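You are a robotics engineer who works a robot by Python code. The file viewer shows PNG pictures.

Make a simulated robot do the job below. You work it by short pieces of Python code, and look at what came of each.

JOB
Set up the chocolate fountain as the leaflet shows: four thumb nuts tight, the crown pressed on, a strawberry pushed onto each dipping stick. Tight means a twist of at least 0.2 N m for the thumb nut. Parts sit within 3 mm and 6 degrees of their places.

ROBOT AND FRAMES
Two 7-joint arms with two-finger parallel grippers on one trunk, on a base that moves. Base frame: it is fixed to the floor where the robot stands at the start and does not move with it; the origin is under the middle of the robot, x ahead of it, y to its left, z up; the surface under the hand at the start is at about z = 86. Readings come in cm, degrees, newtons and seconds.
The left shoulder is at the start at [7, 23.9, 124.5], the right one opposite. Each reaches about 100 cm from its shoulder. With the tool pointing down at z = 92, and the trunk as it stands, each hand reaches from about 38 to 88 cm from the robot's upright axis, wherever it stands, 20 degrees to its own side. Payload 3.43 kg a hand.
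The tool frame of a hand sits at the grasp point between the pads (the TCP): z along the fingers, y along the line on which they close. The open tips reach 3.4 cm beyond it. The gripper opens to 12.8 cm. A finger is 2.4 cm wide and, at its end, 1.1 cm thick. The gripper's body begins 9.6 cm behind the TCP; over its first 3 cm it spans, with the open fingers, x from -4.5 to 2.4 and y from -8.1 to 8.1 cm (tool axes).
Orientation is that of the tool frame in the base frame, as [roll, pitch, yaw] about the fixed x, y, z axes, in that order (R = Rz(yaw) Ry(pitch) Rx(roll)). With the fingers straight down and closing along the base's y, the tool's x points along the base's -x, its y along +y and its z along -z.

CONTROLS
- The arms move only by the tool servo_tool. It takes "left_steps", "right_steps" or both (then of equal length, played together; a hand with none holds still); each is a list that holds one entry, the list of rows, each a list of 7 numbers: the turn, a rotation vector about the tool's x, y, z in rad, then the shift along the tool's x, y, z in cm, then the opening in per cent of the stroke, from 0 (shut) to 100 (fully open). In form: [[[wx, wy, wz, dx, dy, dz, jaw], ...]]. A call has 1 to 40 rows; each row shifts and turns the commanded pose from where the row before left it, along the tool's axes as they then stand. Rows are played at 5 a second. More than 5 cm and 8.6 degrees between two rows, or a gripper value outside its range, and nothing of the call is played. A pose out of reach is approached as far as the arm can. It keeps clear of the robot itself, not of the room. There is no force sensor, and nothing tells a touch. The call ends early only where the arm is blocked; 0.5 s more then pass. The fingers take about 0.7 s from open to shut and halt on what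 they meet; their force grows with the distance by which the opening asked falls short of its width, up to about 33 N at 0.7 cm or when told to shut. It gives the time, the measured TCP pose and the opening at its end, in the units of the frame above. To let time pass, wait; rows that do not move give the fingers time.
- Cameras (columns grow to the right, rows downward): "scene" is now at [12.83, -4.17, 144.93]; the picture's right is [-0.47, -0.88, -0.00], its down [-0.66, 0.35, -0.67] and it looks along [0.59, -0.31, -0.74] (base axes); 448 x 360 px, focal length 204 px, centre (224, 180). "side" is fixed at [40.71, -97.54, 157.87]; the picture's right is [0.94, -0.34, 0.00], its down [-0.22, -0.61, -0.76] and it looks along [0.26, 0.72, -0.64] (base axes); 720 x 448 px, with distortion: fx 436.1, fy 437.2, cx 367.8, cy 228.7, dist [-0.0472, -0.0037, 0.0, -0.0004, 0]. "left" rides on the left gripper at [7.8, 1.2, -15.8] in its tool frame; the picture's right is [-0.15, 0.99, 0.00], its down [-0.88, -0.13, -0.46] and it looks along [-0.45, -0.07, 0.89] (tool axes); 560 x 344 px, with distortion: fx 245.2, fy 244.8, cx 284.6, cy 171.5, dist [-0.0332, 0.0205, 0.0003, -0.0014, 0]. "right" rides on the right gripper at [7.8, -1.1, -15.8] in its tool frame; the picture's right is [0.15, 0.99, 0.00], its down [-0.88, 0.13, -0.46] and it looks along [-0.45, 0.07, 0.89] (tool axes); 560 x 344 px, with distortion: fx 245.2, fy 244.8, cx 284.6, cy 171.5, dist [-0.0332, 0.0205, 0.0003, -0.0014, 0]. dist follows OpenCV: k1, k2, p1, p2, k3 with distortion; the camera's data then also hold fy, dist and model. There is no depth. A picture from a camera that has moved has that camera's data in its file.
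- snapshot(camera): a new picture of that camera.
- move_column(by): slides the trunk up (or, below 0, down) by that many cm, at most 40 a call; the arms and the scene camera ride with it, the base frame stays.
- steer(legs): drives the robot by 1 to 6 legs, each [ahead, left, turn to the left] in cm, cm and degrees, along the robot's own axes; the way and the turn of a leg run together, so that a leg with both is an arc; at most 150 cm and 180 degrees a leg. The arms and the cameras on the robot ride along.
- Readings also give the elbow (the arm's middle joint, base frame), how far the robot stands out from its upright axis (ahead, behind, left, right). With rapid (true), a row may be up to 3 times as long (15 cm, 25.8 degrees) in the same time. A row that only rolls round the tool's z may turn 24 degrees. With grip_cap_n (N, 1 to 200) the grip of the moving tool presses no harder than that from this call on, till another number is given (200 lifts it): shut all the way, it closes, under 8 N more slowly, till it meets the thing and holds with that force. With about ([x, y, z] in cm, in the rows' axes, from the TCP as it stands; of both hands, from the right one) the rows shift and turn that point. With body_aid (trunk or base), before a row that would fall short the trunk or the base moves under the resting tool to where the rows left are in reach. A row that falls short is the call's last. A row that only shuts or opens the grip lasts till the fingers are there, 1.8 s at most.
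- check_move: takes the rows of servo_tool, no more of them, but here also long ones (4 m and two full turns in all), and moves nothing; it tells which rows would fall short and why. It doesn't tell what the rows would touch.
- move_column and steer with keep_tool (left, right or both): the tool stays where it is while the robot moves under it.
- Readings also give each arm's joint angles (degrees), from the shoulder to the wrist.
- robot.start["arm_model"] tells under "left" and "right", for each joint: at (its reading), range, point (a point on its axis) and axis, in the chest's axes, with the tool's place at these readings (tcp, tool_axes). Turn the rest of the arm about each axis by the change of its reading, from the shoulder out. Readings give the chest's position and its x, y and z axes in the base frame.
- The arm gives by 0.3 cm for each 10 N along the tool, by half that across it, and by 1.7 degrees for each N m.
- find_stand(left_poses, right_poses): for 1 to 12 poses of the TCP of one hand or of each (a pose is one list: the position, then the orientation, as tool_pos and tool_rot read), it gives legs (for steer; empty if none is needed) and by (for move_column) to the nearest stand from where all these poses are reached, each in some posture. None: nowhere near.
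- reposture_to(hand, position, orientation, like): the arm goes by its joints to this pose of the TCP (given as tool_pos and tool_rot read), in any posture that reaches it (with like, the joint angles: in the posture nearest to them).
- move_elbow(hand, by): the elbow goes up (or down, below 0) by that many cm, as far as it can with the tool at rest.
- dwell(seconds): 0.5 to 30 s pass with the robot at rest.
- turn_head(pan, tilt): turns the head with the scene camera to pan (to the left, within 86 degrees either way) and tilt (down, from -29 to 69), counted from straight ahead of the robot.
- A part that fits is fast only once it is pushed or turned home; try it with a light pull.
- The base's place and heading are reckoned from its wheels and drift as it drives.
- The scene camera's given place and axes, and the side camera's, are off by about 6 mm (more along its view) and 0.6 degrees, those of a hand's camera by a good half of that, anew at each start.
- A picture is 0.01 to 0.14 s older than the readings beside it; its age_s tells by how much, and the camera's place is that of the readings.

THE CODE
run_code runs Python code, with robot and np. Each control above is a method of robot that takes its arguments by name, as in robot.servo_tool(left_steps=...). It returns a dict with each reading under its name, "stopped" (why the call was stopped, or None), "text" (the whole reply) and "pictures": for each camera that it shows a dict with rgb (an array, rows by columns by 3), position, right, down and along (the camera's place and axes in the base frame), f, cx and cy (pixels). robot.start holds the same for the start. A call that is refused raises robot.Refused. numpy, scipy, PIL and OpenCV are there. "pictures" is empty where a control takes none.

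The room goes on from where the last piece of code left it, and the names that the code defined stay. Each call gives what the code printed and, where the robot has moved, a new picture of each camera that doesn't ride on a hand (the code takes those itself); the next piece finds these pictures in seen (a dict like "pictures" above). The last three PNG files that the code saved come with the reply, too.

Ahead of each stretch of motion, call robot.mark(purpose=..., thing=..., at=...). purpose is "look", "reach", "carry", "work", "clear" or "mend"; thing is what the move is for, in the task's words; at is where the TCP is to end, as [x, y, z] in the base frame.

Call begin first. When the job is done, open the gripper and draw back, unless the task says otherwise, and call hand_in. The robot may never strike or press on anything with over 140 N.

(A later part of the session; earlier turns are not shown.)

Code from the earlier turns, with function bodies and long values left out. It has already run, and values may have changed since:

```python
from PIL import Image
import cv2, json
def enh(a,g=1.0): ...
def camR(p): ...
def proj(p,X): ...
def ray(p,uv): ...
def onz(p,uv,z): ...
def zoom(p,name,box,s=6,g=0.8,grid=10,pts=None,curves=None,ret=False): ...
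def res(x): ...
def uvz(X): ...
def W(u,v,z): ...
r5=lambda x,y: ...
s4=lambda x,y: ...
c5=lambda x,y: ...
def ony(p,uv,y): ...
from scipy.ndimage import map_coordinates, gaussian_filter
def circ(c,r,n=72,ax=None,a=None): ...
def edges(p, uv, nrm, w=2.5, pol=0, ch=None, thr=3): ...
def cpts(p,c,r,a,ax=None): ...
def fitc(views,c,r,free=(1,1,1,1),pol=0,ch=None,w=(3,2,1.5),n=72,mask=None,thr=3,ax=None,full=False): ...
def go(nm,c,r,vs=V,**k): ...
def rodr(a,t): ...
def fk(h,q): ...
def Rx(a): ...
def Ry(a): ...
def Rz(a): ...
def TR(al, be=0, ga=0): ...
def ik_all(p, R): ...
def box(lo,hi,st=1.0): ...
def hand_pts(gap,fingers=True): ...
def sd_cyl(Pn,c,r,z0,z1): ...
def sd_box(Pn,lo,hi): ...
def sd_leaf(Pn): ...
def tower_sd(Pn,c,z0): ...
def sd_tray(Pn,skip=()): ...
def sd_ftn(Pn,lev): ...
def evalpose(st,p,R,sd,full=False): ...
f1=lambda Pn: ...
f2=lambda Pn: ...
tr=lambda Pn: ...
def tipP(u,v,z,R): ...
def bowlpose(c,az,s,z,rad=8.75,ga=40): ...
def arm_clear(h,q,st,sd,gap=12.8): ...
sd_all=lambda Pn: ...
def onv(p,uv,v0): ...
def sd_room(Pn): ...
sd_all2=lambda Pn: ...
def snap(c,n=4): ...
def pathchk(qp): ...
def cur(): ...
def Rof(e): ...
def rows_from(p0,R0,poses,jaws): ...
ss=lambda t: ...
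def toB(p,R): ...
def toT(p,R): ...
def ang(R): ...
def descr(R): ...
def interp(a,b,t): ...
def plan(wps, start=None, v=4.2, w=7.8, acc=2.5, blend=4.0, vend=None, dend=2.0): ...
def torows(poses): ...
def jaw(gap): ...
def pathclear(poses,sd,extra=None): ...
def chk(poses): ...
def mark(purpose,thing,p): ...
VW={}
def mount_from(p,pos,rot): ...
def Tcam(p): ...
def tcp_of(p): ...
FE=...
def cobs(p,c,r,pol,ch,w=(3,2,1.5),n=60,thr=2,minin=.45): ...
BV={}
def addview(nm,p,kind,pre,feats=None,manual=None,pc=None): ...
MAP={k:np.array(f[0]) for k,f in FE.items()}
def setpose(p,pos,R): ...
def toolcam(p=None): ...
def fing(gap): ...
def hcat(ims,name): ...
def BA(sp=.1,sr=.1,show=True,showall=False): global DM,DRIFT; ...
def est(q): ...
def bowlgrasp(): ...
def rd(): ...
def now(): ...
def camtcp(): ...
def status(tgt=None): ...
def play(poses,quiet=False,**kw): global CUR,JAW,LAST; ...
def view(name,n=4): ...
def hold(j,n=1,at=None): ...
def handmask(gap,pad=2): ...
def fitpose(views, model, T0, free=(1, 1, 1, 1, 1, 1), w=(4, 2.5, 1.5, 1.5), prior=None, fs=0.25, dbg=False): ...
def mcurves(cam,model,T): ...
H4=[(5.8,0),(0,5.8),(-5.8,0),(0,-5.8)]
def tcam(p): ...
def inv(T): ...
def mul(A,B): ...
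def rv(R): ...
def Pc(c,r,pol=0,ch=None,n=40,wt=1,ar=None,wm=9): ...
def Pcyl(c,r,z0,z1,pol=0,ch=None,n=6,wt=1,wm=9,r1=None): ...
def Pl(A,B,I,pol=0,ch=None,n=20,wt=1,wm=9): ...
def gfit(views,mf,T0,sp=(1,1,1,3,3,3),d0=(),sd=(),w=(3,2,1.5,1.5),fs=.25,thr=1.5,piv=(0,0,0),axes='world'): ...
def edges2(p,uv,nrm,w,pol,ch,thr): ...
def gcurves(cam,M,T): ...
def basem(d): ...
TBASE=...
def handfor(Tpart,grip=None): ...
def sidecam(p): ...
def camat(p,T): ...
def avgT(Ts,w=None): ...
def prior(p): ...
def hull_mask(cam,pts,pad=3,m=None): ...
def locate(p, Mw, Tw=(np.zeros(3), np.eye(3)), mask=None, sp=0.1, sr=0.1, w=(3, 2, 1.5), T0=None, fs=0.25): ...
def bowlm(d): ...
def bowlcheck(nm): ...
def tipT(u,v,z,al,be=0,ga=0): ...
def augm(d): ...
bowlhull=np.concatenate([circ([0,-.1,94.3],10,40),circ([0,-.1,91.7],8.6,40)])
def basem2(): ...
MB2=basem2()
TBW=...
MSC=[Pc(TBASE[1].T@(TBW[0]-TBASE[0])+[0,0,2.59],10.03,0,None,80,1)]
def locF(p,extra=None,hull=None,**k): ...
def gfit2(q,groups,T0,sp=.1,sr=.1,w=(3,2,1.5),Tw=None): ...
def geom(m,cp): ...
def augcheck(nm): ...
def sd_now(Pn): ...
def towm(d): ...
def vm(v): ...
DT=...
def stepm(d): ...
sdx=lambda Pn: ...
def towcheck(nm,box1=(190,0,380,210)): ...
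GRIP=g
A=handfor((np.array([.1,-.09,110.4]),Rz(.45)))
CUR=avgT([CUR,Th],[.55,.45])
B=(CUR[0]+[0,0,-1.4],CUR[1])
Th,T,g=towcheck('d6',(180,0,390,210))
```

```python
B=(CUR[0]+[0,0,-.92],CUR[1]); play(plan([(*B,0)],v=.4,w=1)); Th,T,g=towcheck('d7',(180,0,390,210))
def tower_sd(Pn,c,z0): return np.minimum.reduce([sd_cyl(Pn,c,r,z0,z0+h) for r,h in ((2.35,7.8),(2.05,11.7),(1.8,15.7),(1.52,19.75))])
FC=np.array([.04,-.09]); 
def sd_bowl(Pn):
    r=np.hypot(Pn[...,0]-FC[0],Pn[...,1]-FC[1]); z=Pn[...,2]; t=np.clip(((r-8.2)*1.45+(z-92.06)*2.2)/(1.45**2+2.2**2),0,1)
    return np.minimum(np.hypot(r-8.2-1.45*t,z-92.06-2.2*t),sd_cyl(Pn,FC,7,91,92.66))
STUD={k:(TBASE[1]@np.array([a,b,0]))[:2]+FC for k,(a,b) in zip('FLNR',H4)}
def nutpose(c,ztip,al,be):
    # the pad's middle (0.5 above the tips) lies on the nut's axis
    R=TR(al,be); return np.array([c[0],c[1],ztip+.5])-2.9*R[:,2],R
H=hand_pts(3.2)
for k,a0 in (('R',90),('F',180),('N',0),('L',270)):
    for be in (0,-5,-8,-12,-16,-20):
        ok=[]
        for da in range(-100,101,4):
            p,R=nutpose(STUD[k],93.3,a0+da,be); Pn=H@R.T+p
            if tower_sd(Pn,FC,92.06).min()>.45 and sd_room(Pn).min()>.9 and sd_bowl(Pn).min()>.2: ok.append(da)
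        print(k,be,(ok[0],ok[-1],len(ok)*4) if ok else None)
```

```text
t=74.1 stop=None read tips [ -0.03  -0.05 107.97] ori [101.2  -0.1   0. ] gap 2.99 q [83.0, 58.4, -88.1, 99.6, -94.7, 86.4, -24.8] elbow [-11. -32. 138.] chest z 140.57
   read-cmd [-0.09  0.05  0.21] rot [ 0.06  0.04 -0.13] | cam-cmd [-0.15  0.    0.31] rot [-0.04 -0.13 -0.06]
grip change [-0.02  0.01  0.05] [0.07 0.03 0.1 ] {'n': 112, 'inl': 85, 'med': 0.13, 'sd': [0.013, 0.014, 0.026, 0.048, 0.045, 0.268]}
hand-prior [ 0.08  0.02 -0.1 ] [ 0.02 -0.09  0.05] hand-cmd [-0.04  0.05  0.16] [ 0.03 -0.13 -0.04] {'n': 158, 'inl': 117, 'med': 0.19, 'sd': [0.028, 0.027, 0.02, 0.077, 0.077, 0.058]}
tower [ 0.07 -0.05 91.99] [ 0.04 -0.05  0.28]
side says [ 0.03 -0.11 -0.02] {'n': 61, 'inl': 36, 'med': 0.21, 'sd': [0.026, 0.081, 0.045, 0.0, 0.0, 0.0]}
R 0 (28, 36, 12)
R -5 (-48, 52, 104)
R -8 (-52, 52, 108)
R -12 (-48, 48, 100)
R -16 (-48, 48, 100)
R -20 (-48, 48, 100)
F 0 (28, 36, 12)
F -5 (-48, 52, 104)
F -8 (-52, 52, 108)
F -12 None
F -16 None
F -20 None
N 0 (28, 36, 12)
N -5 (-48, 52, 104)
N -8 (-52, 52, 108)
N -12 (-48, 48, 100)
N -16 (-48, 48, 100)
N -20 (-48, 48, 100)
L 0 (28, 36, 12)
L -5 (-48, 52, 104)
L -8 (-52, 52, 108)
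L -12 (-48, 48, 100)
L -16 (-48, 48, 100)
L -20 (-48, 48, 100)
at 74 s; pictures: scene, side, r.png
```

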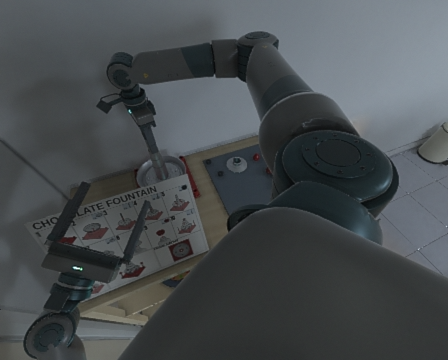

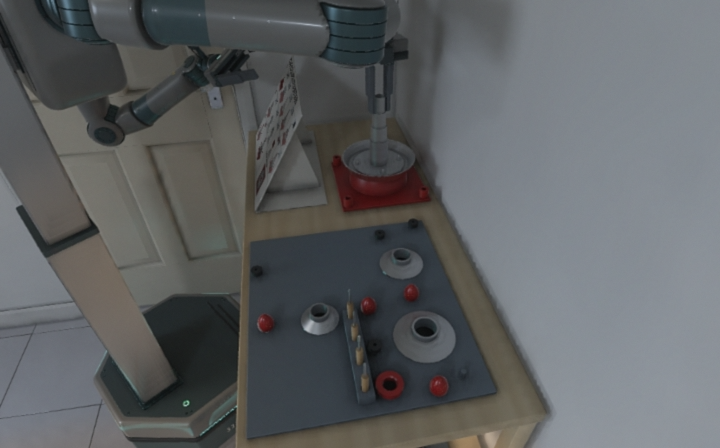

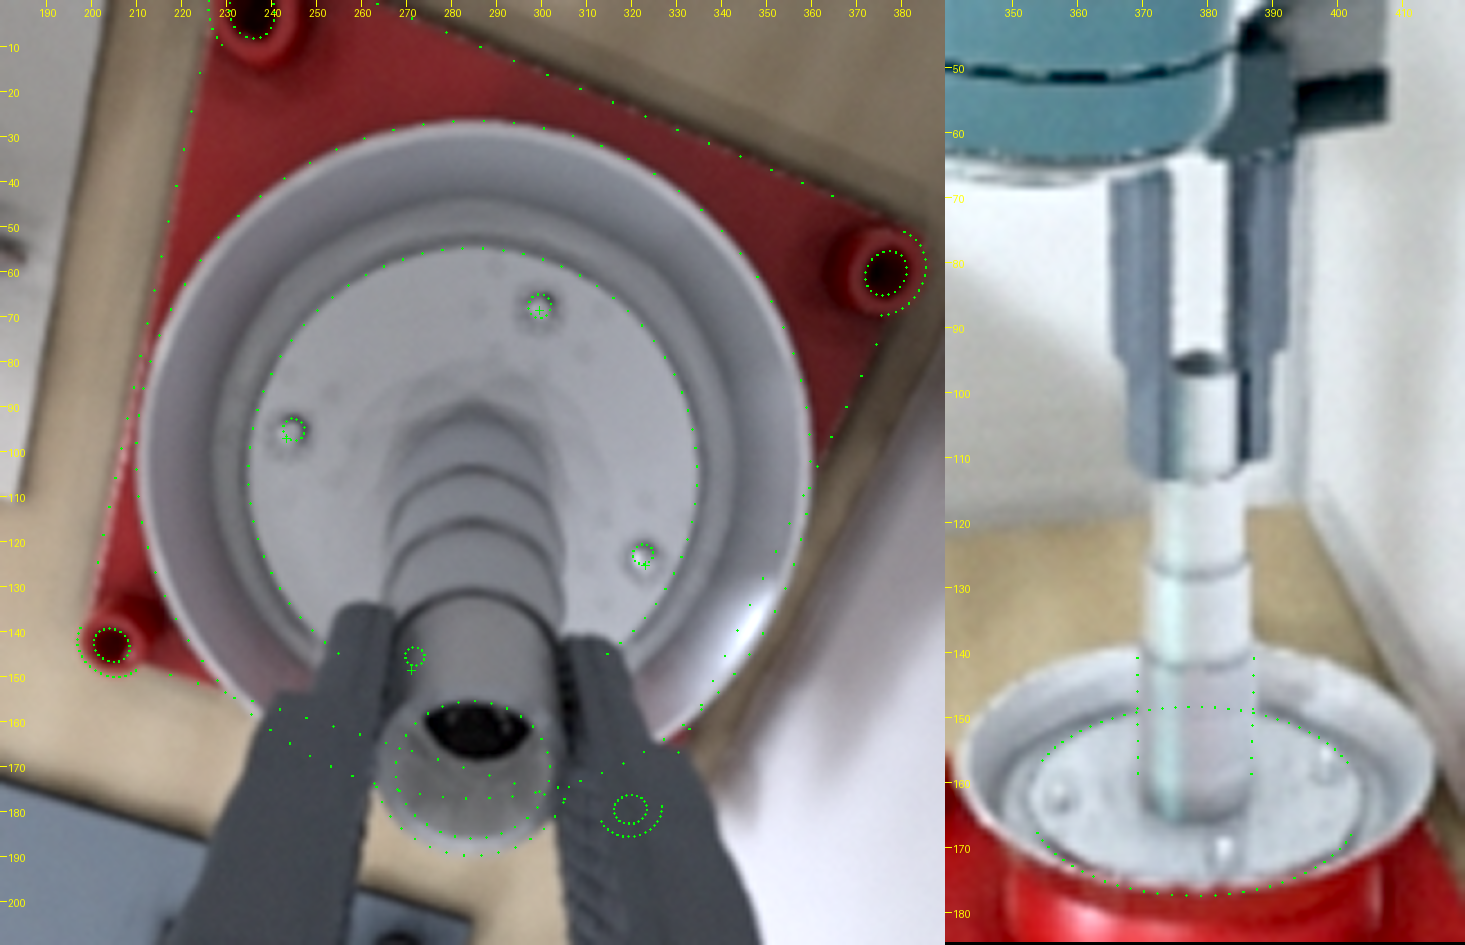

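```python
TTW=(np.r_[FC,92.03],Rz(.43))
def sd_now(Pn): return np.minimum.reduce([sd_room(Pn),sd_tray(Pn,('auger','tower')),tower_sd(Pn,FC,92.03),sd_bowl(Pn)])
CUR=(CUR[0]+[-.04,.03,.03],CUR[1])
BE=-6
n=MAP['n2'][:2]; B=nutpose(n,91.5,138,BE)
ps=plan([(CUR[0]+[0,0,7.5],CUR[1],jaw(4.6),2.5),(np.array([-3,-17,116.]),TR(115,-2),jaw(4.5),7),(B[0]+[0,0,5],B[1],jaw(4),3),(*B,jaw(4))],start=(*CUR,jaw(4.4))); chk(ps); print(pathclear(ps,sd_now))
mark('clear','tower',CUR[0]+[0,0,7.5]); play(hold(jaw(4.4)),quiet=True)
mark('reach','thumb nut',nutpose(n,87.2,138,BE)[0]); play(ps)
p=view('e1',6); q=camat(p,prior(p)); zoom(q,'r.png',(150,0,450,240),4,grid=20,curves=[proj(q,circ(f[0],f[1],40 if f[1]>1.1 else 8)) for k,f in FE.items() if k[0]!='b'])
u=proj(q,MAP['n2'])[0]; zoom(q,'s.png',(u[0]-25,u[1]-25,u[0]+25,u[1]+25),16,g=.7)
```

```text
14 rows: every row is in reach
[ 0.7  0.7  2.9  3.1  5.1  8.3 10.4 10.9 11.2 11.5 11.7 11.8 11.6 11.5]
t=78.2 stop=None read tips [ -4.91 -24.36  91.66] ori [137.7  -5.8   0.2] gap 3.95 q [67.8, 82.7, -100.4, 100.9, -93.3, 58.3, -84.9] elbow [-22. -48. 137.] chest z 140.5
   read-cmd [-0.15 -0.03  0.16] rot [-0.28 -0.01 -0.28] | cam-cmd [-0.03 -0.11  0.21] rot [-0.35  0.03 -0.24]
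r.png px = 149.625 + x/4, -0.375 + y/4
s.png px = 259.531 + x/16, 115.531 + y/16
at 78 s; pictures: scene, side, r.png, s.png
```

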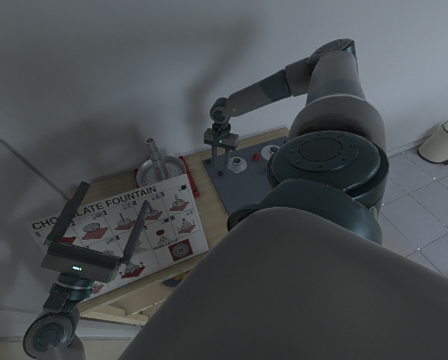

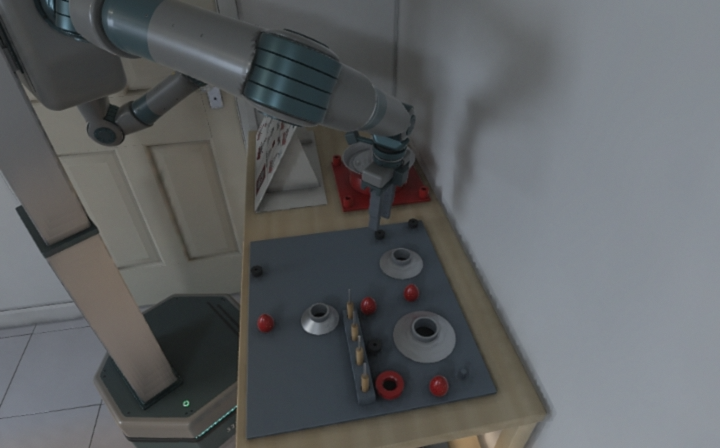

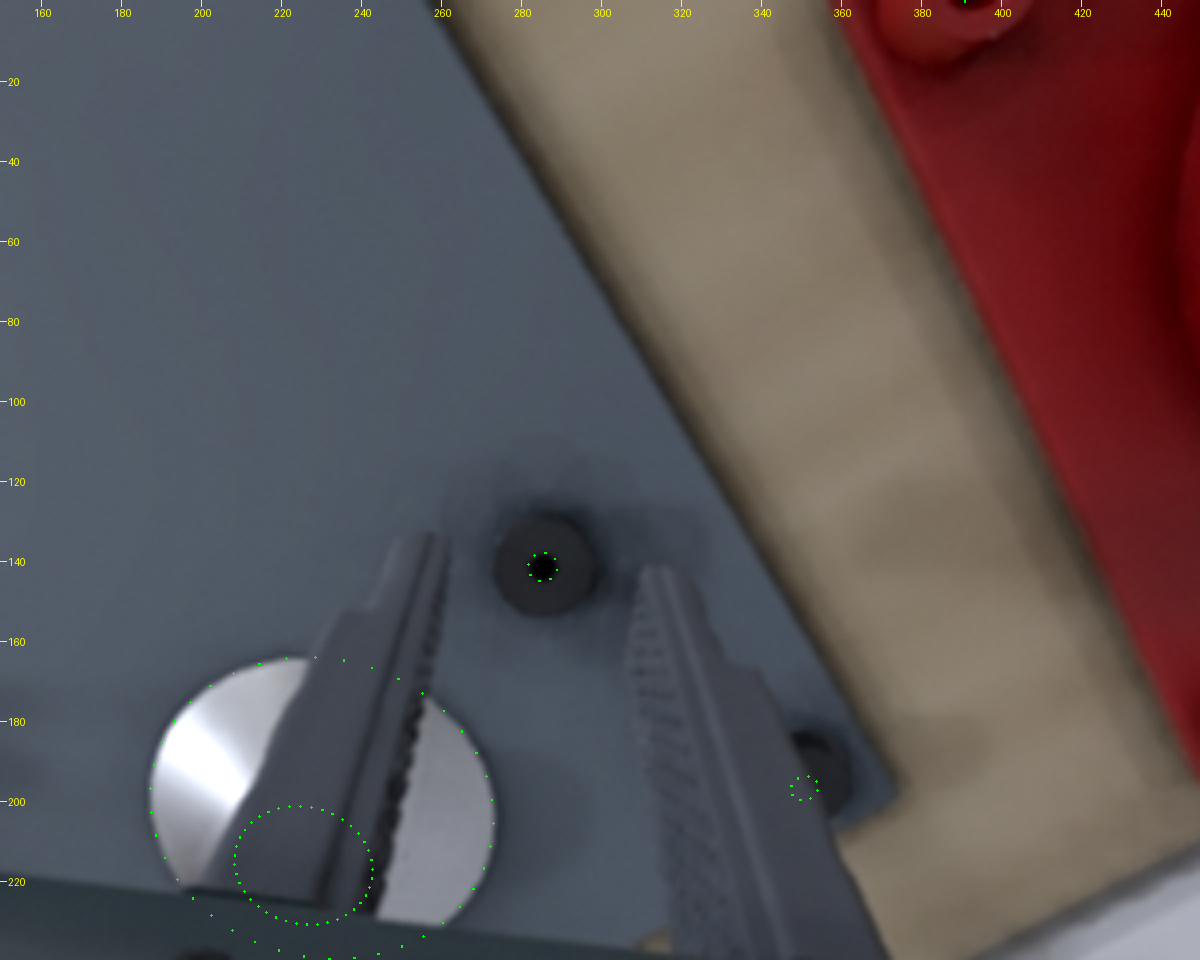

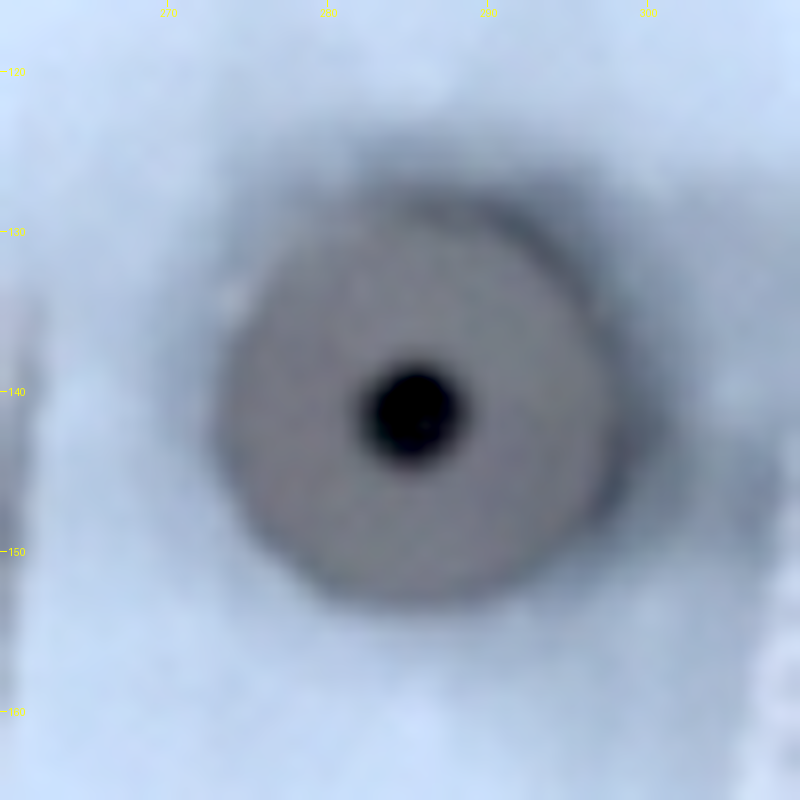

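```python
print(addview('e1',VW['e1'],'right',False,feats=['n2','tierMskirt'])); 
ims=[]
for v,k in (('a3','n2'),('a2','n3'),('a2','n1'),('side','n2')):
    q=BV[v]['q']; u=proj(q,MAP[k]-[0,0,.8])[0]; h=14 if k!='n1' else 22; c=MAP[k][:2]
    ims.append(zoom(q,'',(u[0]-h,u[1]-h,u[0]+h,u[1]+h),12 if k!='n1' else 8,g=.6,ret=True,grid=0,curves=[proj(q,circ([*c,z],1.2,24)) for z in (88.2,86.5)]))
hcat(ims,'s.png')
p=VW['e1']; q=camat(p,prior(p)); u=proj(q,MAP['n2'])[0]
a=p['rgb'][int(u[1])-18:int(u[1])+19,int(u[0])-18:int(u[0])+19]; b=(a[...,2]-a[...,0]); b=cv2.resize(b.astype(np.float32),None,fx=20,fy=20,interpolation=cv2.INTER_CUBIC); Image.fromarray(enh(b)).save('r.png')
```

```text
['tierMskirt', 'n2']
at 78 s; pictures: s.png, r.png
```

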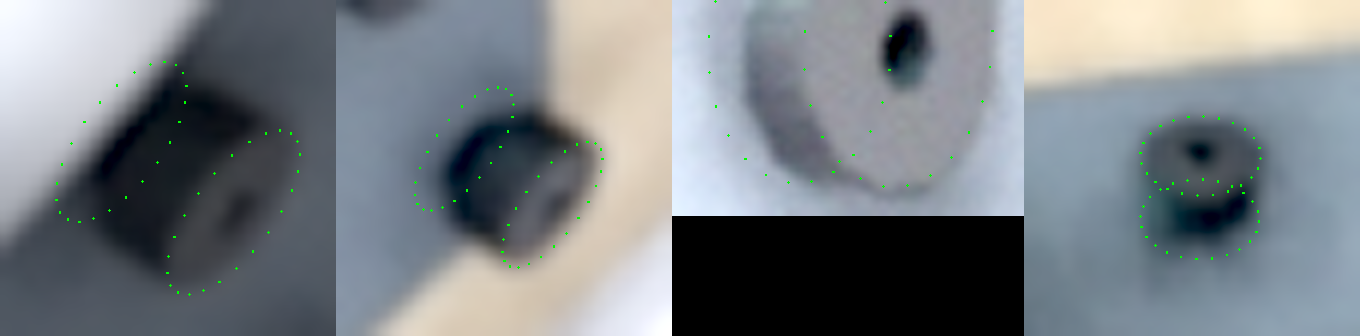

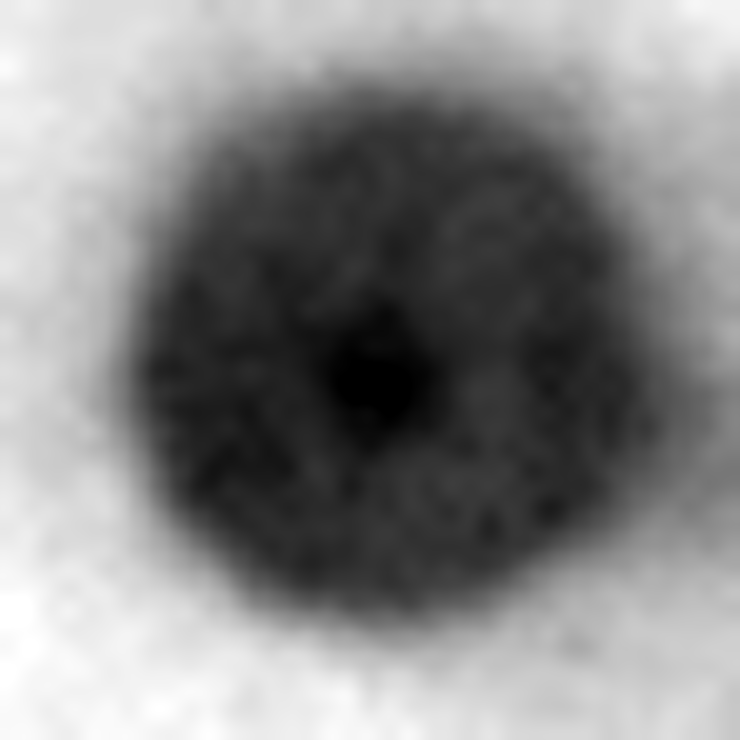

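```python
MN=[Pc((0,0,1.7),.33,-1,None,16,1,wm=1.8),Pc((0,0,1.7),1.19,-1,None,24,.6,('far',100),wm=2)]
def findnut(p,T0,c,z0,sp=(.4,.4,0,0,0,0),w=(5,3,2,1.5),mask=True):
    q=camat(p,T0); mk=handmask(p['gap'],1) if mask else None
    T,_,i=gfit([(q,mk)],lambda d:MN[1:],(np.r_[c,z0],np.eye(3)),sp=sp,w=w[:2],thr=1)
    T,_,i=gfit([(q,mk)],lambda d:MN,T,sp=sp,w=w[2:],thr=1); return T,i,q
def seehole(p,T0,c,z,rad=9):
    # darkest blob near the expected place, put on height z
    q=camat(p,T0); u=proj(q,np.r_[c,z])[0]; x0,y0=int(u[0])-rad,int(u[1])-rad; a=gaussian_filter(p['rgb'].mean(-1),1.5)[y0:y0+2*rad+1,x0:x0+2*rad+1]; j,i=np.unravel_index(a.argmin(),a.shape)
    return onz(q,[(x0+i,y0+j)],z)[:2]
def picknut(p,c,al,be=BE):
    global CUR,GRIP
    T0=prior(p); c=seehole(p,T0,c,88.2); T,i,q=findnut(p,T0,c,86.5,w=(2,2,1.5,1.5)); print('nut at',T[0],i)
    CUR=(CUR[0]*.15+T0[0]*.85,avgT([CUR,T0])[1])
    B=nutpose(T[0][:2],87.15,al,be); play(plan([(B[0]+[0,0,1.5],B[1],jaw(3.6),1),(*B,jaw(3.2))],v=1.6,acc=2))
    p2=view('_'); T0=prior(p2); T,i,q=findnut(p2,T0,T[0][:2],86.5,w=(3,2,1.5,1.5)); g=mul(inv(T0),T); top=mul(inv(T0),(T[0]+[0,0,1.15],T[1]))[0]; print('nut middle in tool',top,i)
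    GRIP=g; return p2,T,q
p2,T,q=picknut(VW['e1'],MAP['n2'][:2],138); zoom(q,'r.png',(245,115,325,185),12,curves=gcurves(q,MN,T),g=.7)
```

```text
nut at [ -4.69 -24.37  86.5 ] {'n': 34, 'inl': 16, 'med': 0.45, 'sd': [0.011, 0.01, 0.0, 0.0, 0.0, 0.0]}
t=80.2 stop=None read tips [ -4.69 -24.24  87.14] ori [137.8  -6.1  -0.2] gap 3.26 q [63.4, 79.3, -101.7, 96.2, -93.2, 52.3, -86.3] elbow [-20. -46. 135.] chest z 140.5
   read-cmd [ 0.03  0.09 -0.01] rot [ 0.21 -0.06 -0.22] | cam-cmd [0.07 0.12 0.13] rot [ 0.24  0.   -0.31]
nut middle in tool [0.04 0.02 2.96] {'n': 31, 'inl': 16, 'med': 0.3, 'sd': [0.008, 0.009, 0.0, 0.0, 0.0, 0.0]}
r.png px = 244.542 + x/12, 114.542 + y/12
at 80 s; pictures: scene, side, r.png
```

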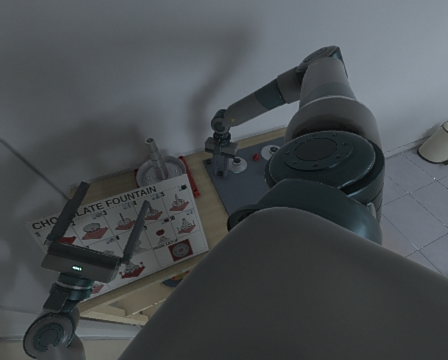

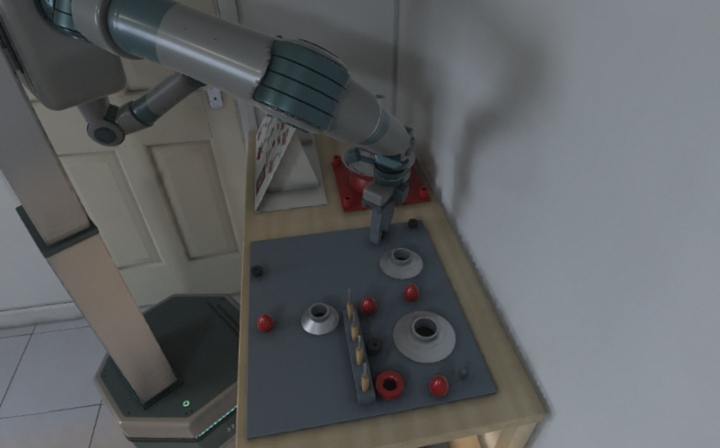

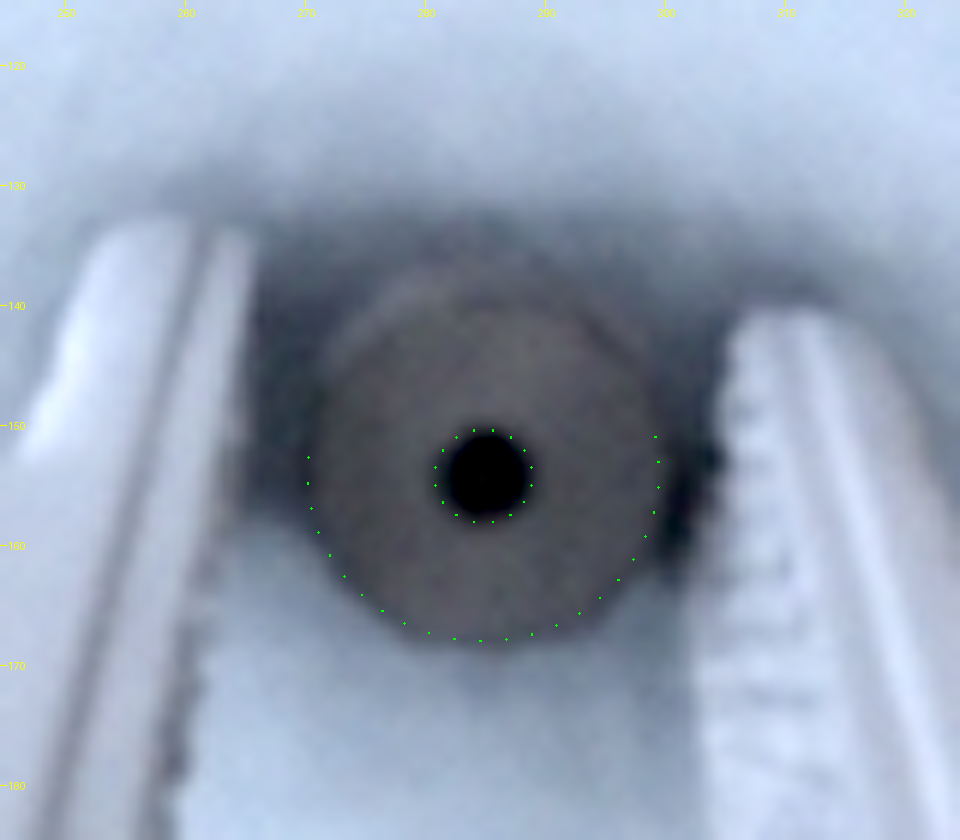

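```python
MN=[Pc((0,0,1.7),.29,-1,None,16,1,wm=1.8),Pc((0,0,1.7),1.21,-1,None,24,.5,('far',100),wm=2)]
def nuthand(c,zb,al,be=BE):
    R=TR(al,be); return np.r_[c,zb]-R@GRIP[0],R
play(hold(0,1)); p=view('e3'); T0=prior(p)
T,i,q=findnut(p,T0,mul(T0,GRIP)[0][:2],mul(T0,GRIP)[0][2],w=(2,2,1.5,1.5)); g=mul(inv(T0),T); print(g[0]-GRIP[0],i); GRIP=g
CUR=avgT([CUR,T0])
B=nuthand(STUD['R'],94.7,136)
ps=plan([(CUR[0]+[0,1,11.],CUR[1],0,5),(B[0]+[0,-4,3],B[1],0,3),(*B,0)],v=3.5); chk(ps); print(pathclear([(a,b,jaw(2.4)) for a,b,_ in ps],sd_now))
mark('carry','thumb nut',B[0]-[0,0,1.5]); play(ps)
p=view('e4',6); q=camat(p,prior(p)); zoom(q,'r.png',(130,0,480,240),4,grid=20,curves=gcurves(q,MB2+MSC,TBASE)+gcurves(q,towm(DT),TTW),pts=proj(q,[np.r_[c,93.7] for c in STUD.values()]))
```

```text
t=81.1 stop=None read tips [ -4.52 -24.3   87.12] ori [137.7  -6.2   0. ] gap 2.46 q [63.3, 79.3, -101.7, 95.9, -93.0, 52.4, -86.6] elbow [-21. -46. 135.] chest z 140.5
   read-cmd [ 0.21  0.03 -0.03] rot [ 0.13  0.15 -0.3 ] | cam-cmd [ 0.18 -0.06  0.  ] rot [ 0.09  0.09 -0.13]
[-0.07 -0.03 -0.01] {'n': 25, 'inl': 17, 'med': 0.2, 'sd': [0.013, 0.014, 0.0, 0.0, 0.0, 0.0]}
11 rows: every row is in reach
[11.2 11.9 11.9 11.2  9.2  6.5  4.6  3.9  2.7  1.5  1. ]
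t=83.8 stop=None read tips [-0.18 -5.81 95.48] ori [136.1  -5.8  -0.1] gap 2.46 q [74.2, 63.3, -95.4, 94.0, -93.3, 68.8, -70.4] elbow [-14. -36. 134.] chest z 140.35
   read-cmd [-0.24  0.02  0.07] rot [-0.07 -0.21  0.09] | cam-cmd [-0.1  -0.01  0.01] rot [-0.01 -0.22  0.16]
r.png px = 129.625 + x/4, -0.375 + y/4
at 84 s; pictures: scene, side, r.png
```

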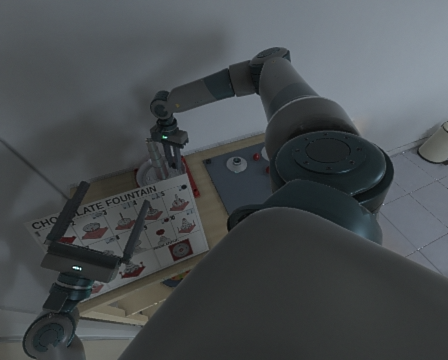

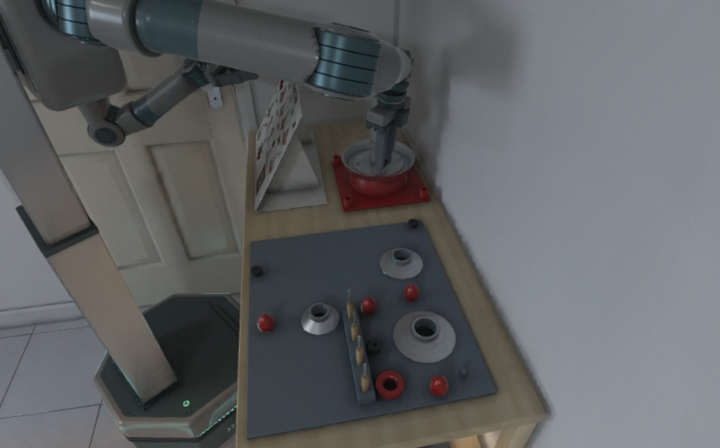

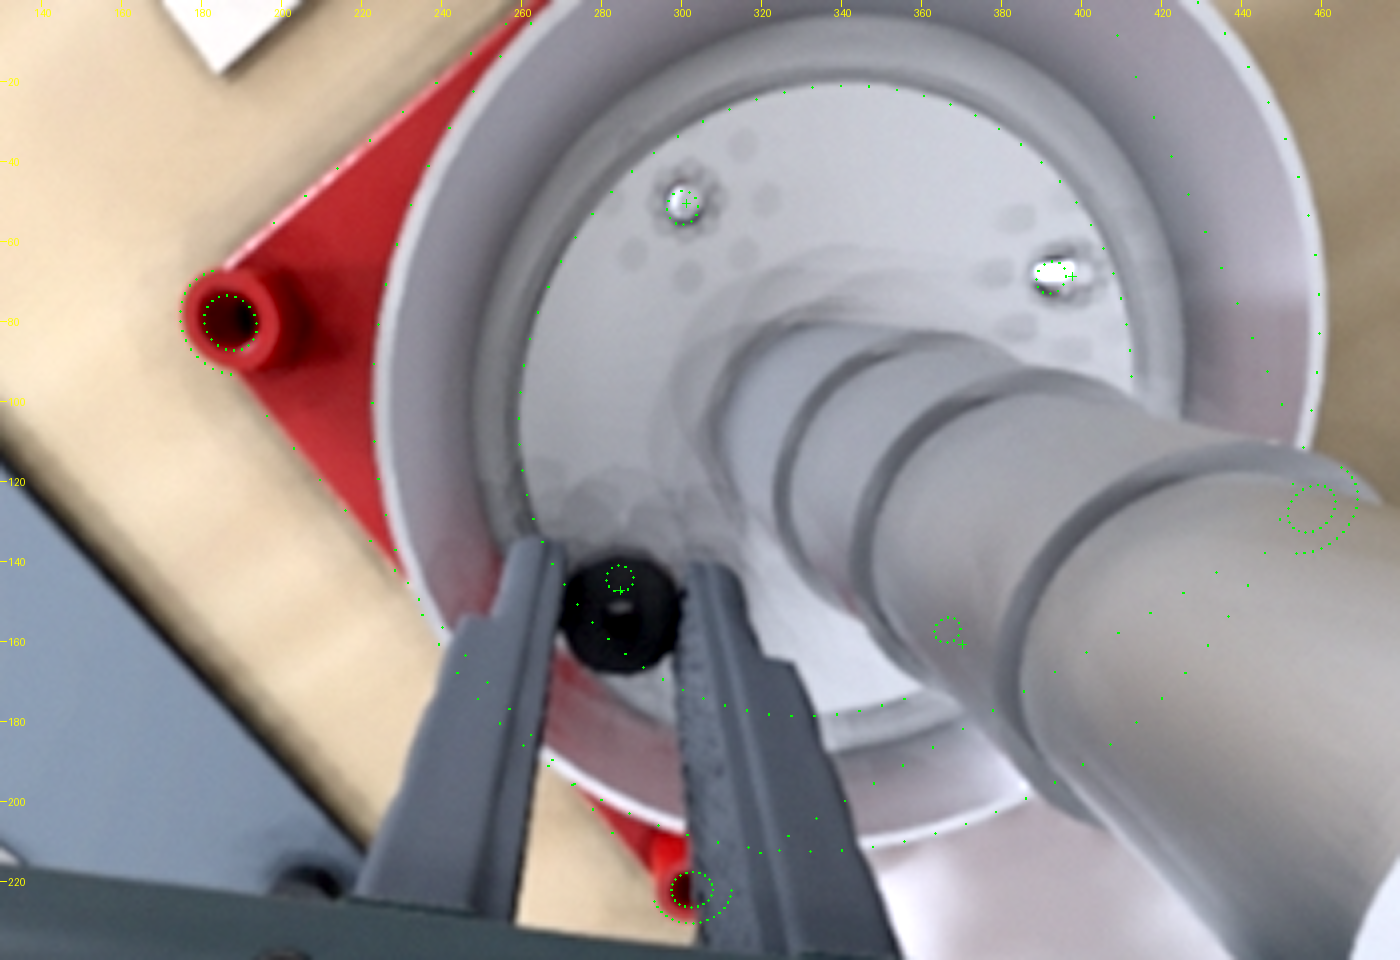

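```python
def towerhulls(): return [np.concatenate([circ([*FC,92.03+a],r,16),circ([*FC,92.03+b],r,16)]) for r,a,b in ((2.4,.6,7.8),(2.1,7.8,11.7),(1.85,11.7,15.7),(1.55,15.7,19.75))]
def safe_hull(q,pts,pad,m):
    d=(pts-q['position'])@q['along']; pts=pts[d>1.0]
    if len(pts)<3: return m
    Xc=(pts-q['position'])@camR(q); uv=np.clip(Xc[:,:2]/Xc[:,2:]*q['f']+[q['cx'],q['cy']],-3000,3000)
    r=np.linalg.norm(Xc[:,:2]/Xc[:,2:],axis=1); uv2=proj(q,pts); uv=np.where((r<1.3)[:,None],uv2,uv)
    a=np.zeros(m.shape,np.uint8); cv2.fillConvexPoly(a,cv2.convexHull(uv.round().astype(np.int32)),1); return m|(cv2.dilate(a,np.ones((2*pad+1,)*2,np.uint8))>0)
def locN(p,hull=(),flange=True,quiet=False,T0=None,**k):
    T0=T0 or prior(p); q=camat(p,T0); m0=handmask(p['gap'],3)
    for h in list(hull)+towerhulls(): m0=safe_hull(q,h,4,m0)
    for c in NUTS.values(): m0=safe_hull(q,np.concatenate([circ([*c,z],1.3,12) for z in (92.7,95.4)]),2,m0)
    m1=safe_hull(q,bowlhull,3,m0)
    T,_,i=gfit2(q,[(MB2,m1),(MSC+(MFL if flange else []),m0)],T0,**k)
    if not quiet: print('hand-prior',T[0]-T0[0],rv(T[1]@T0[1].T),'hand-cmd',T[0]-CUR[0],rv(T[1]@CUR[1].T),i['n'],i['med'])
    locN.m=m0; return T
NUTS={'R':STUD['R']}
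p=VW['e4']; Th=locN(p,flange=False); q=camat(p,Th)
Tf,df,i=gfit([(q,locN.m)],lambda d:[Pc((0,0,.6),d[0],1,None,90)],TTW,sp=(.2,.2,0,0,0,0),d0=(7,),sd=(.1,)); print('flange',Tf[0],df,i)
Tb_,df2,i=gfit([(q,locN.m)],lambda d:[Pc((0,0,2.59),10.03,0,None,90),Pc((0,0,2.59),9.65,-1,None,90,wm=1.5)],TBW,sp=(.2,.2,.1,0,0,0)); print('bowl',Tb_[0],i)
T,i,_=findnut(p,Th,mul(Th,GRIP)[0][:2],mul(Th,GRIP)[0][2],w=(2,2,1.5,1.5)); print('nut',T[0],mul(Th,GRIP)[0],i,STUD['R'])
hcat([zoom(q,'',(262,128,308,175),14,ret=True,curves=gcurves(q,MN,T),g=.45,pts=proj(q,np.r_[STUD['R'],93.7])),zoom(q,'',(285,35,315,65),14,ret=True,g=1,curves=[proj(q,circ([*STUD['N'],z],.3,12)) for z in (92.63,93.6)]),zoom(q,'',(380,52,410,82),14,ret=True,g=2,curves=[proj(q,circ([*STUD['L'],z],.3,12)) for z in (92.63,93.6)])],'r.png')
```

```text
hand-prior [ 0.03 -0.06 -0.09] [-0.06 -0.04  0.14] hand-cmd [-0.14 -0.05 -0.05] [-0.1  -0.26  0.27] 65 0.12
flange [-0.02 -0.11 92.03] [6.96] {'n': 48, 'inl': 48, 'med': 0.07, 'sd': [0.008, 0.006, 0.0, 0.0, 0.0, 0.0, 0.006]}
bowl [ 0.05  0.01 91.76] {'n': 77, 'inl': 50, 'med': 0.28, 'sd': [0.006, 0.005, 0.009, 0.0, 0.0, 0.0]}
nut [ 0.02 -5.91 94.65] [-0.03 -5.95 94.65] {'n': 29, 'inl': 13, 'med': 0.41, 'sd': [0.012, 0.01, 0.0, 0.0, 0.0, 0.0]} [ 0.08 -5.89]
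at 84 s; pictures: r.png
```

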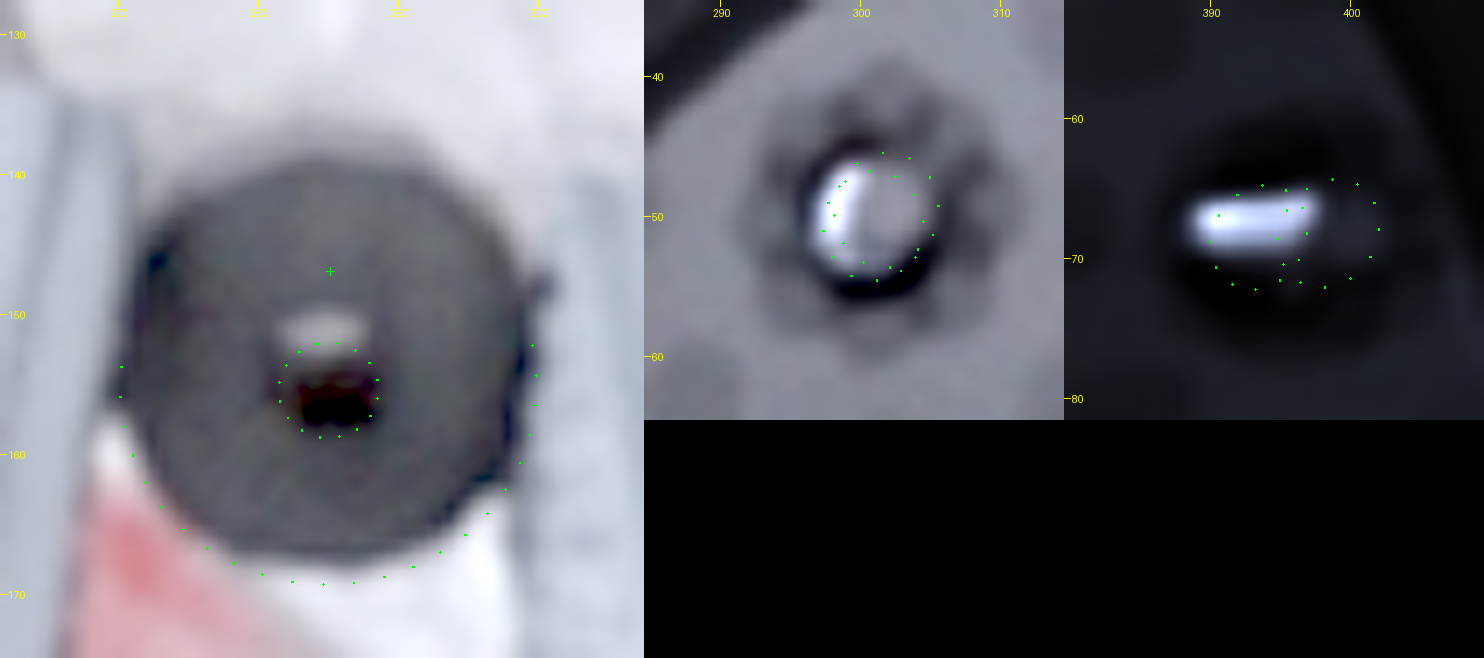

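```python
FC=np.array([.01,-.11]); STUD={k:(TBASE[1]@np.array([a,b,0]))[:2]+FC for k,(a,b) in zip('FLNR',H4)}; NUTS={'R':STUD['R']}
MFL=[Pc(TBASE[1].T@(np.array([-.01,-.11,92.63])-TBASE[0]),6.97,1,None,90,1)]
CUR=(CUR[0]*.2+Th[0]*.8,avgT([CUR,Th],[.6,.4])[1])
A=nuthand(STUD['R'],94.0,136); B=nuthand(STUD['R'],93.35,136)
mark('work','thumb nut',B[0]); play(plan([(*A,0,.2),(*B,0)],v=.35,w=1))
def nutcheck(nm='_',img=True):
    p=view(nm); Th=locN(p); q=camat(p,Th); T=mul(Th,GRIP); print('nut by grip',T[0],'tilt',rv(T[1])[:2],'heading',descr(Th[1])[0].round(2),'gap',p['gap'])
    im=zoom(q,'',(255,120,315,185),8,ret=True,curves=gcurves(q,MN,T),g=.45)
    if img: im.save('r.png')
    return Th,T,im
Th,T,_=nutcheck('e5')
```

```text
t=85.3 stop=None read tips [ 0.07 -5.74 94.51] ori [136.2  -5.7  -0.2] gap 2.46 q [73.2, 62.5, -95.5, 92.7, -93.5, 67.9, -71.0] elbow [-13. -35. 133.] chest z 140.24
   read-cmd [0.04 0.11 0.45] rot [-0.06 -0.35  0.18] | cam-cmd [-0.08  0.09  0.42] rot [-0.07 -0.23  0.14]
hand-prior [ 0.    0.01 -0.12] [-0.09 -0.02  0.11] hand-cmd [-0.01  0.11  0.32] [-0.16 -0.31  0.27] 107 0.12
nut by grip [ 0.06 -5.81 93.67] tilt [-0.27 -0.44] heading 136.28 gap 2.46
at 85 s; pictures: scene, side, r.png
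```

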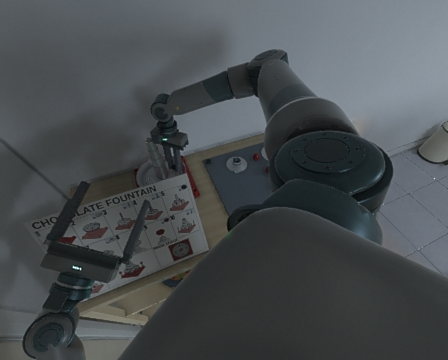

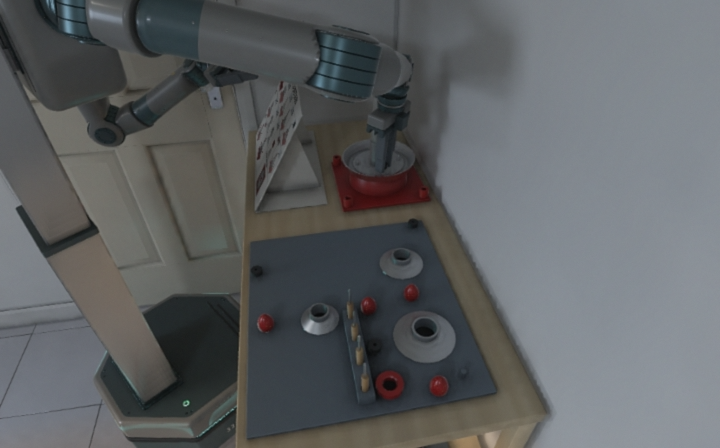

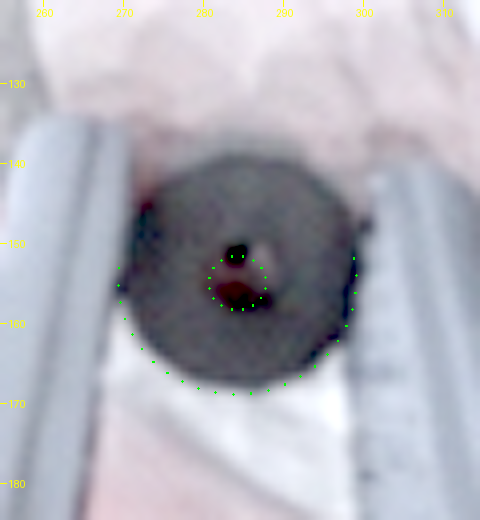

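```python
def nutsil(d): return [Pc((0,0,1.7),d[0],-1,None,30,1,('far',75),wm=2.5),Pc((0,0,.6),d[0],-1,None,30,1,('near',60),wm=2.5)]
ims=[]
for k in ('e3','e4','e5'):
    p=VW[k]; T0=prior(p); q=camat(p,T0); Tn=mul(T0,GRIP)
    T,d,i=gfit([(q,handmask(p['gap'],0))],nutsil,Tn,sp=(.2,.2,0,0,0,0),d0=(1.2,),sd=(.1,),thr=1); print(k,mul(inv(T0),T)[0]-GRIP[0],d,i)
    ims.append(zoom(q,'',(266,132,304,174),12,ret=True,curves=gcurves(q,MN[:1],Tn)+gcurves(q,nutsil(d),T),g=.5))
hcat(ims,'r.png')
```

```text
e3 [-0.06  0.06 -0.01] [1.18] {'n': 49, 'inl': 31, 'med': 0.28, 'sd': [0.007, 0.009, 0.0, 0.0, 0.0, 0.0, 0.005]}
e4 [0.08 0.05 0.01] [1.26] {'n': 52, 'inl': 47, 'med': 0.13, 'sd': [0.005, 0.006, 0.0, 0.0, 0.0, 0.0, 0.004]}
e5 [-0.04  0.05 -0.  ] [1.16] {'n': 52, 'inl': 37, 'med': 0.23, 'sd': [0.007, 0.009, 0.0, 0.0, 0.0, 0.0, 0.005]}
at 85 s; pictures: r.png
```

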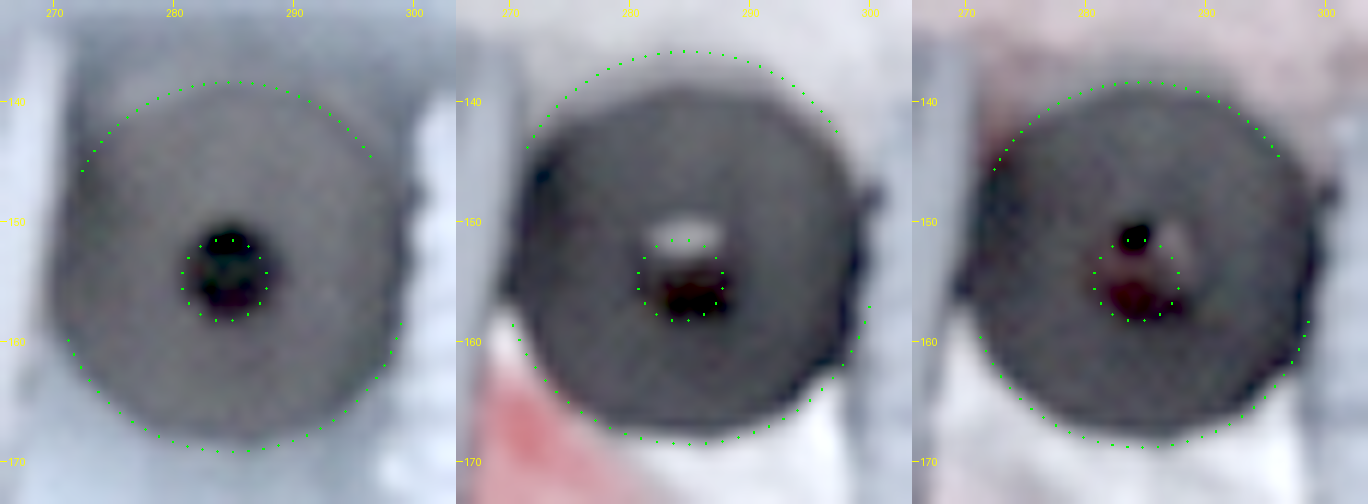

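```python
def holepx(p,u0,rad=6.5):
    g=gaussian_filter(p['rgb'].mean(-1),.7); u=np.array(u0,float); yy,xx=np.mgrid[:344,:560]
    for it in range(5):
        d=np.hypot(xx-u[0],yy-u[1]); ring=(d>rad-1)&(d<rad+1); bg=np.median(g[ring]); m=d<rad-.8; lo=np.percentile(g[d<3],50)
        w=np.clip((bg-g[m])/(bg-lo),0,.6); w=np.clip(w-.2,0,1); u=np.array([(xx[m]*w).sum(),(yy[m]*w).sum()])/w.sum()
    return u
def grip_from_hole(p,g):
    tc=toolcam(); top=g[0]+g[1]@[0,0,1.7]; u=holepx(p,proj(tc,top)[0]); r=ray(tc,u)[0]; n=g[1][:,2]; X_=tc['position']+r*((top-tc['position'])@n)/(r@n)
    print('hole px',u,'shift',X_-top); return (g[0]+X_-top,g[1])
GRIP=grip_from_hole(VW['e3'],GRIP); T=mul(Th,GRIP); print(T[0])
d=np.r_[STUD['R']-T[0][:2],0]; print(d)
play([(CUR[0]+[0,0,.3],CUR[1],0),(CUR[0]+d*.5+[0,0,.35],CUR[1],0),(CUR[0]+d*.8+[0,0,.3],CUR[1],0),(CUR[0]+d*.8+[0,0,.15],CUR[1],0),(CUR[0]+d*.8,CUR[1],0)])
Th,T,_=nutcheck('e6')
```

```text
hole px [284.81 154.48] shift [0.05 0.04 0.  ]
[ 0.06 -5.75 93.67]
[-0.   -0.16  0.  ]
t=86.6 stop=None read tips [ 0.07 -5.74 94.51] ori [136.2  -5.9  -0.3] gap 2.46 q [73.0, 62.7, -95.4, 92.8, -93.5, 67.7, -71.1] elbow [-13. -35. 134.] chest z 140.24
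   read-cmd [0.05 0.22 0.45] rot [ 0.15 -0.28  0.17] | cam-cmd [0.07 0.23 0.54] rot [ 0.21 -0.26  0.2 ]
hand-prior [-0.06 -0.02 -0.18] [-0.09 -0.02  0.15] hand-cmd [0.01 0.21 0.31] [ 0.09 -0.29  0.33] 108 0.12
nut by grip [ 0.07 -5.76 93.66] tilt [-0.02 -0.41] heading 136.36 gap 2.46
at 87 s; pictures: scene, side, r.png
```

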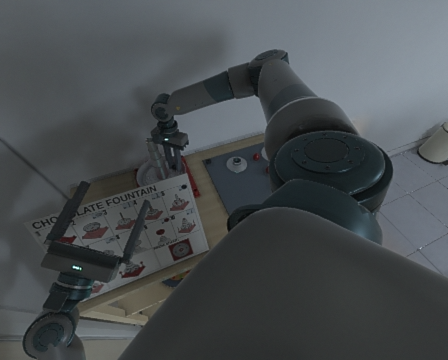

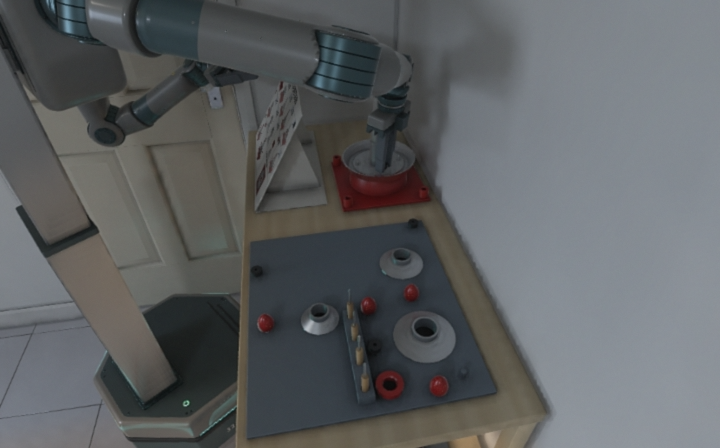

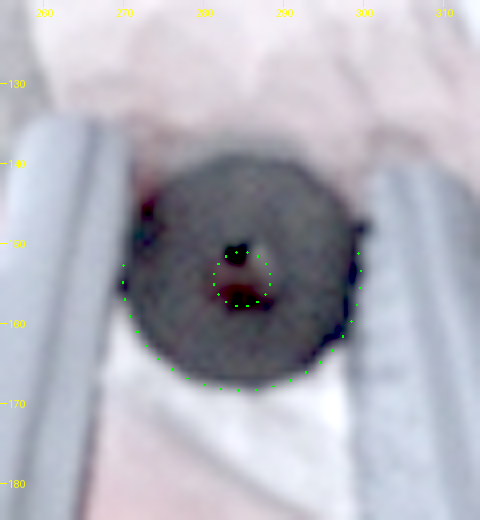

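```python
def ease(total,vmax,acc=2.):
    S=abs(total); g=np.linspace(0,S,300); gm=(g[1:]+g[:-1])/2; a=vmax/acc; vv=np.minimum(vmax,np.minimum(np.sqrt(2*a*gm),np.sqrt(2*a*(S-gm)))); T=np.r_[0,np.cumsum(np.diff(g)/vv)]; n=int(np.ceil(T[-1]))
    return np.interp(np.linspace(0,T[-1],n+1)[1:],T,g)/S
def turn(c,z0,z1,a0,a1,j=0,vmax=8.4,acc=1.5): return [(*nuthand(c,z0+(z1-z0)*t,a0+(a1-a0)*t),j) for t in ease(a1-a0,vmax,acc)]
print(mul(CUR,GRIP)[0])
cR=np.array([.06,-5.83])
ps=turn(cR,93.38,93.35,136,44); print(pathclear([(a,b,jaw(2.5)) for a,b,_ in ps],sd_now)); chk(ps)
play(ps); Th,T,_=nutcheck('e7')
```

```text
[ 0.04 -5.98 93.35]
[1.  1.1 1.2 1.3 1.3 1.3 1.3 1.3 1.3 1.2 1.1 1.  0.9]
13 rows: every row is in reach
t=89.7 stop=None read tips [ 0.18 -5.59 94.59] ori [44.5 -6.6 -0.2] gap 2.46 q [70.1, 64.8, -93.0, 100.8, -106.6, 65.4, 30.4] elbow [-15. -37. 133.] chest z 140.44
   read-cmd [0.09 0.19 0.53] rot [ 0.28 -0.57  0.48] | cam-cmd [-0.09  0.24  0.46] rot [ 0.21 -0.52  0.36]
hand-prior [ 0.05 -0.06 -0.15] [-0.09 -0.12  0.13] hand-cmd [0.05 0.15 0.34] [ 0.16 -0.67  0.54] 98 0.13
nut by grip [ 0.15 -5.67 93.69] tilt [ 0.48 -0.38] heading 44.58 gap 2.46
at 90 s; pictures: scene, side, r.png
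```

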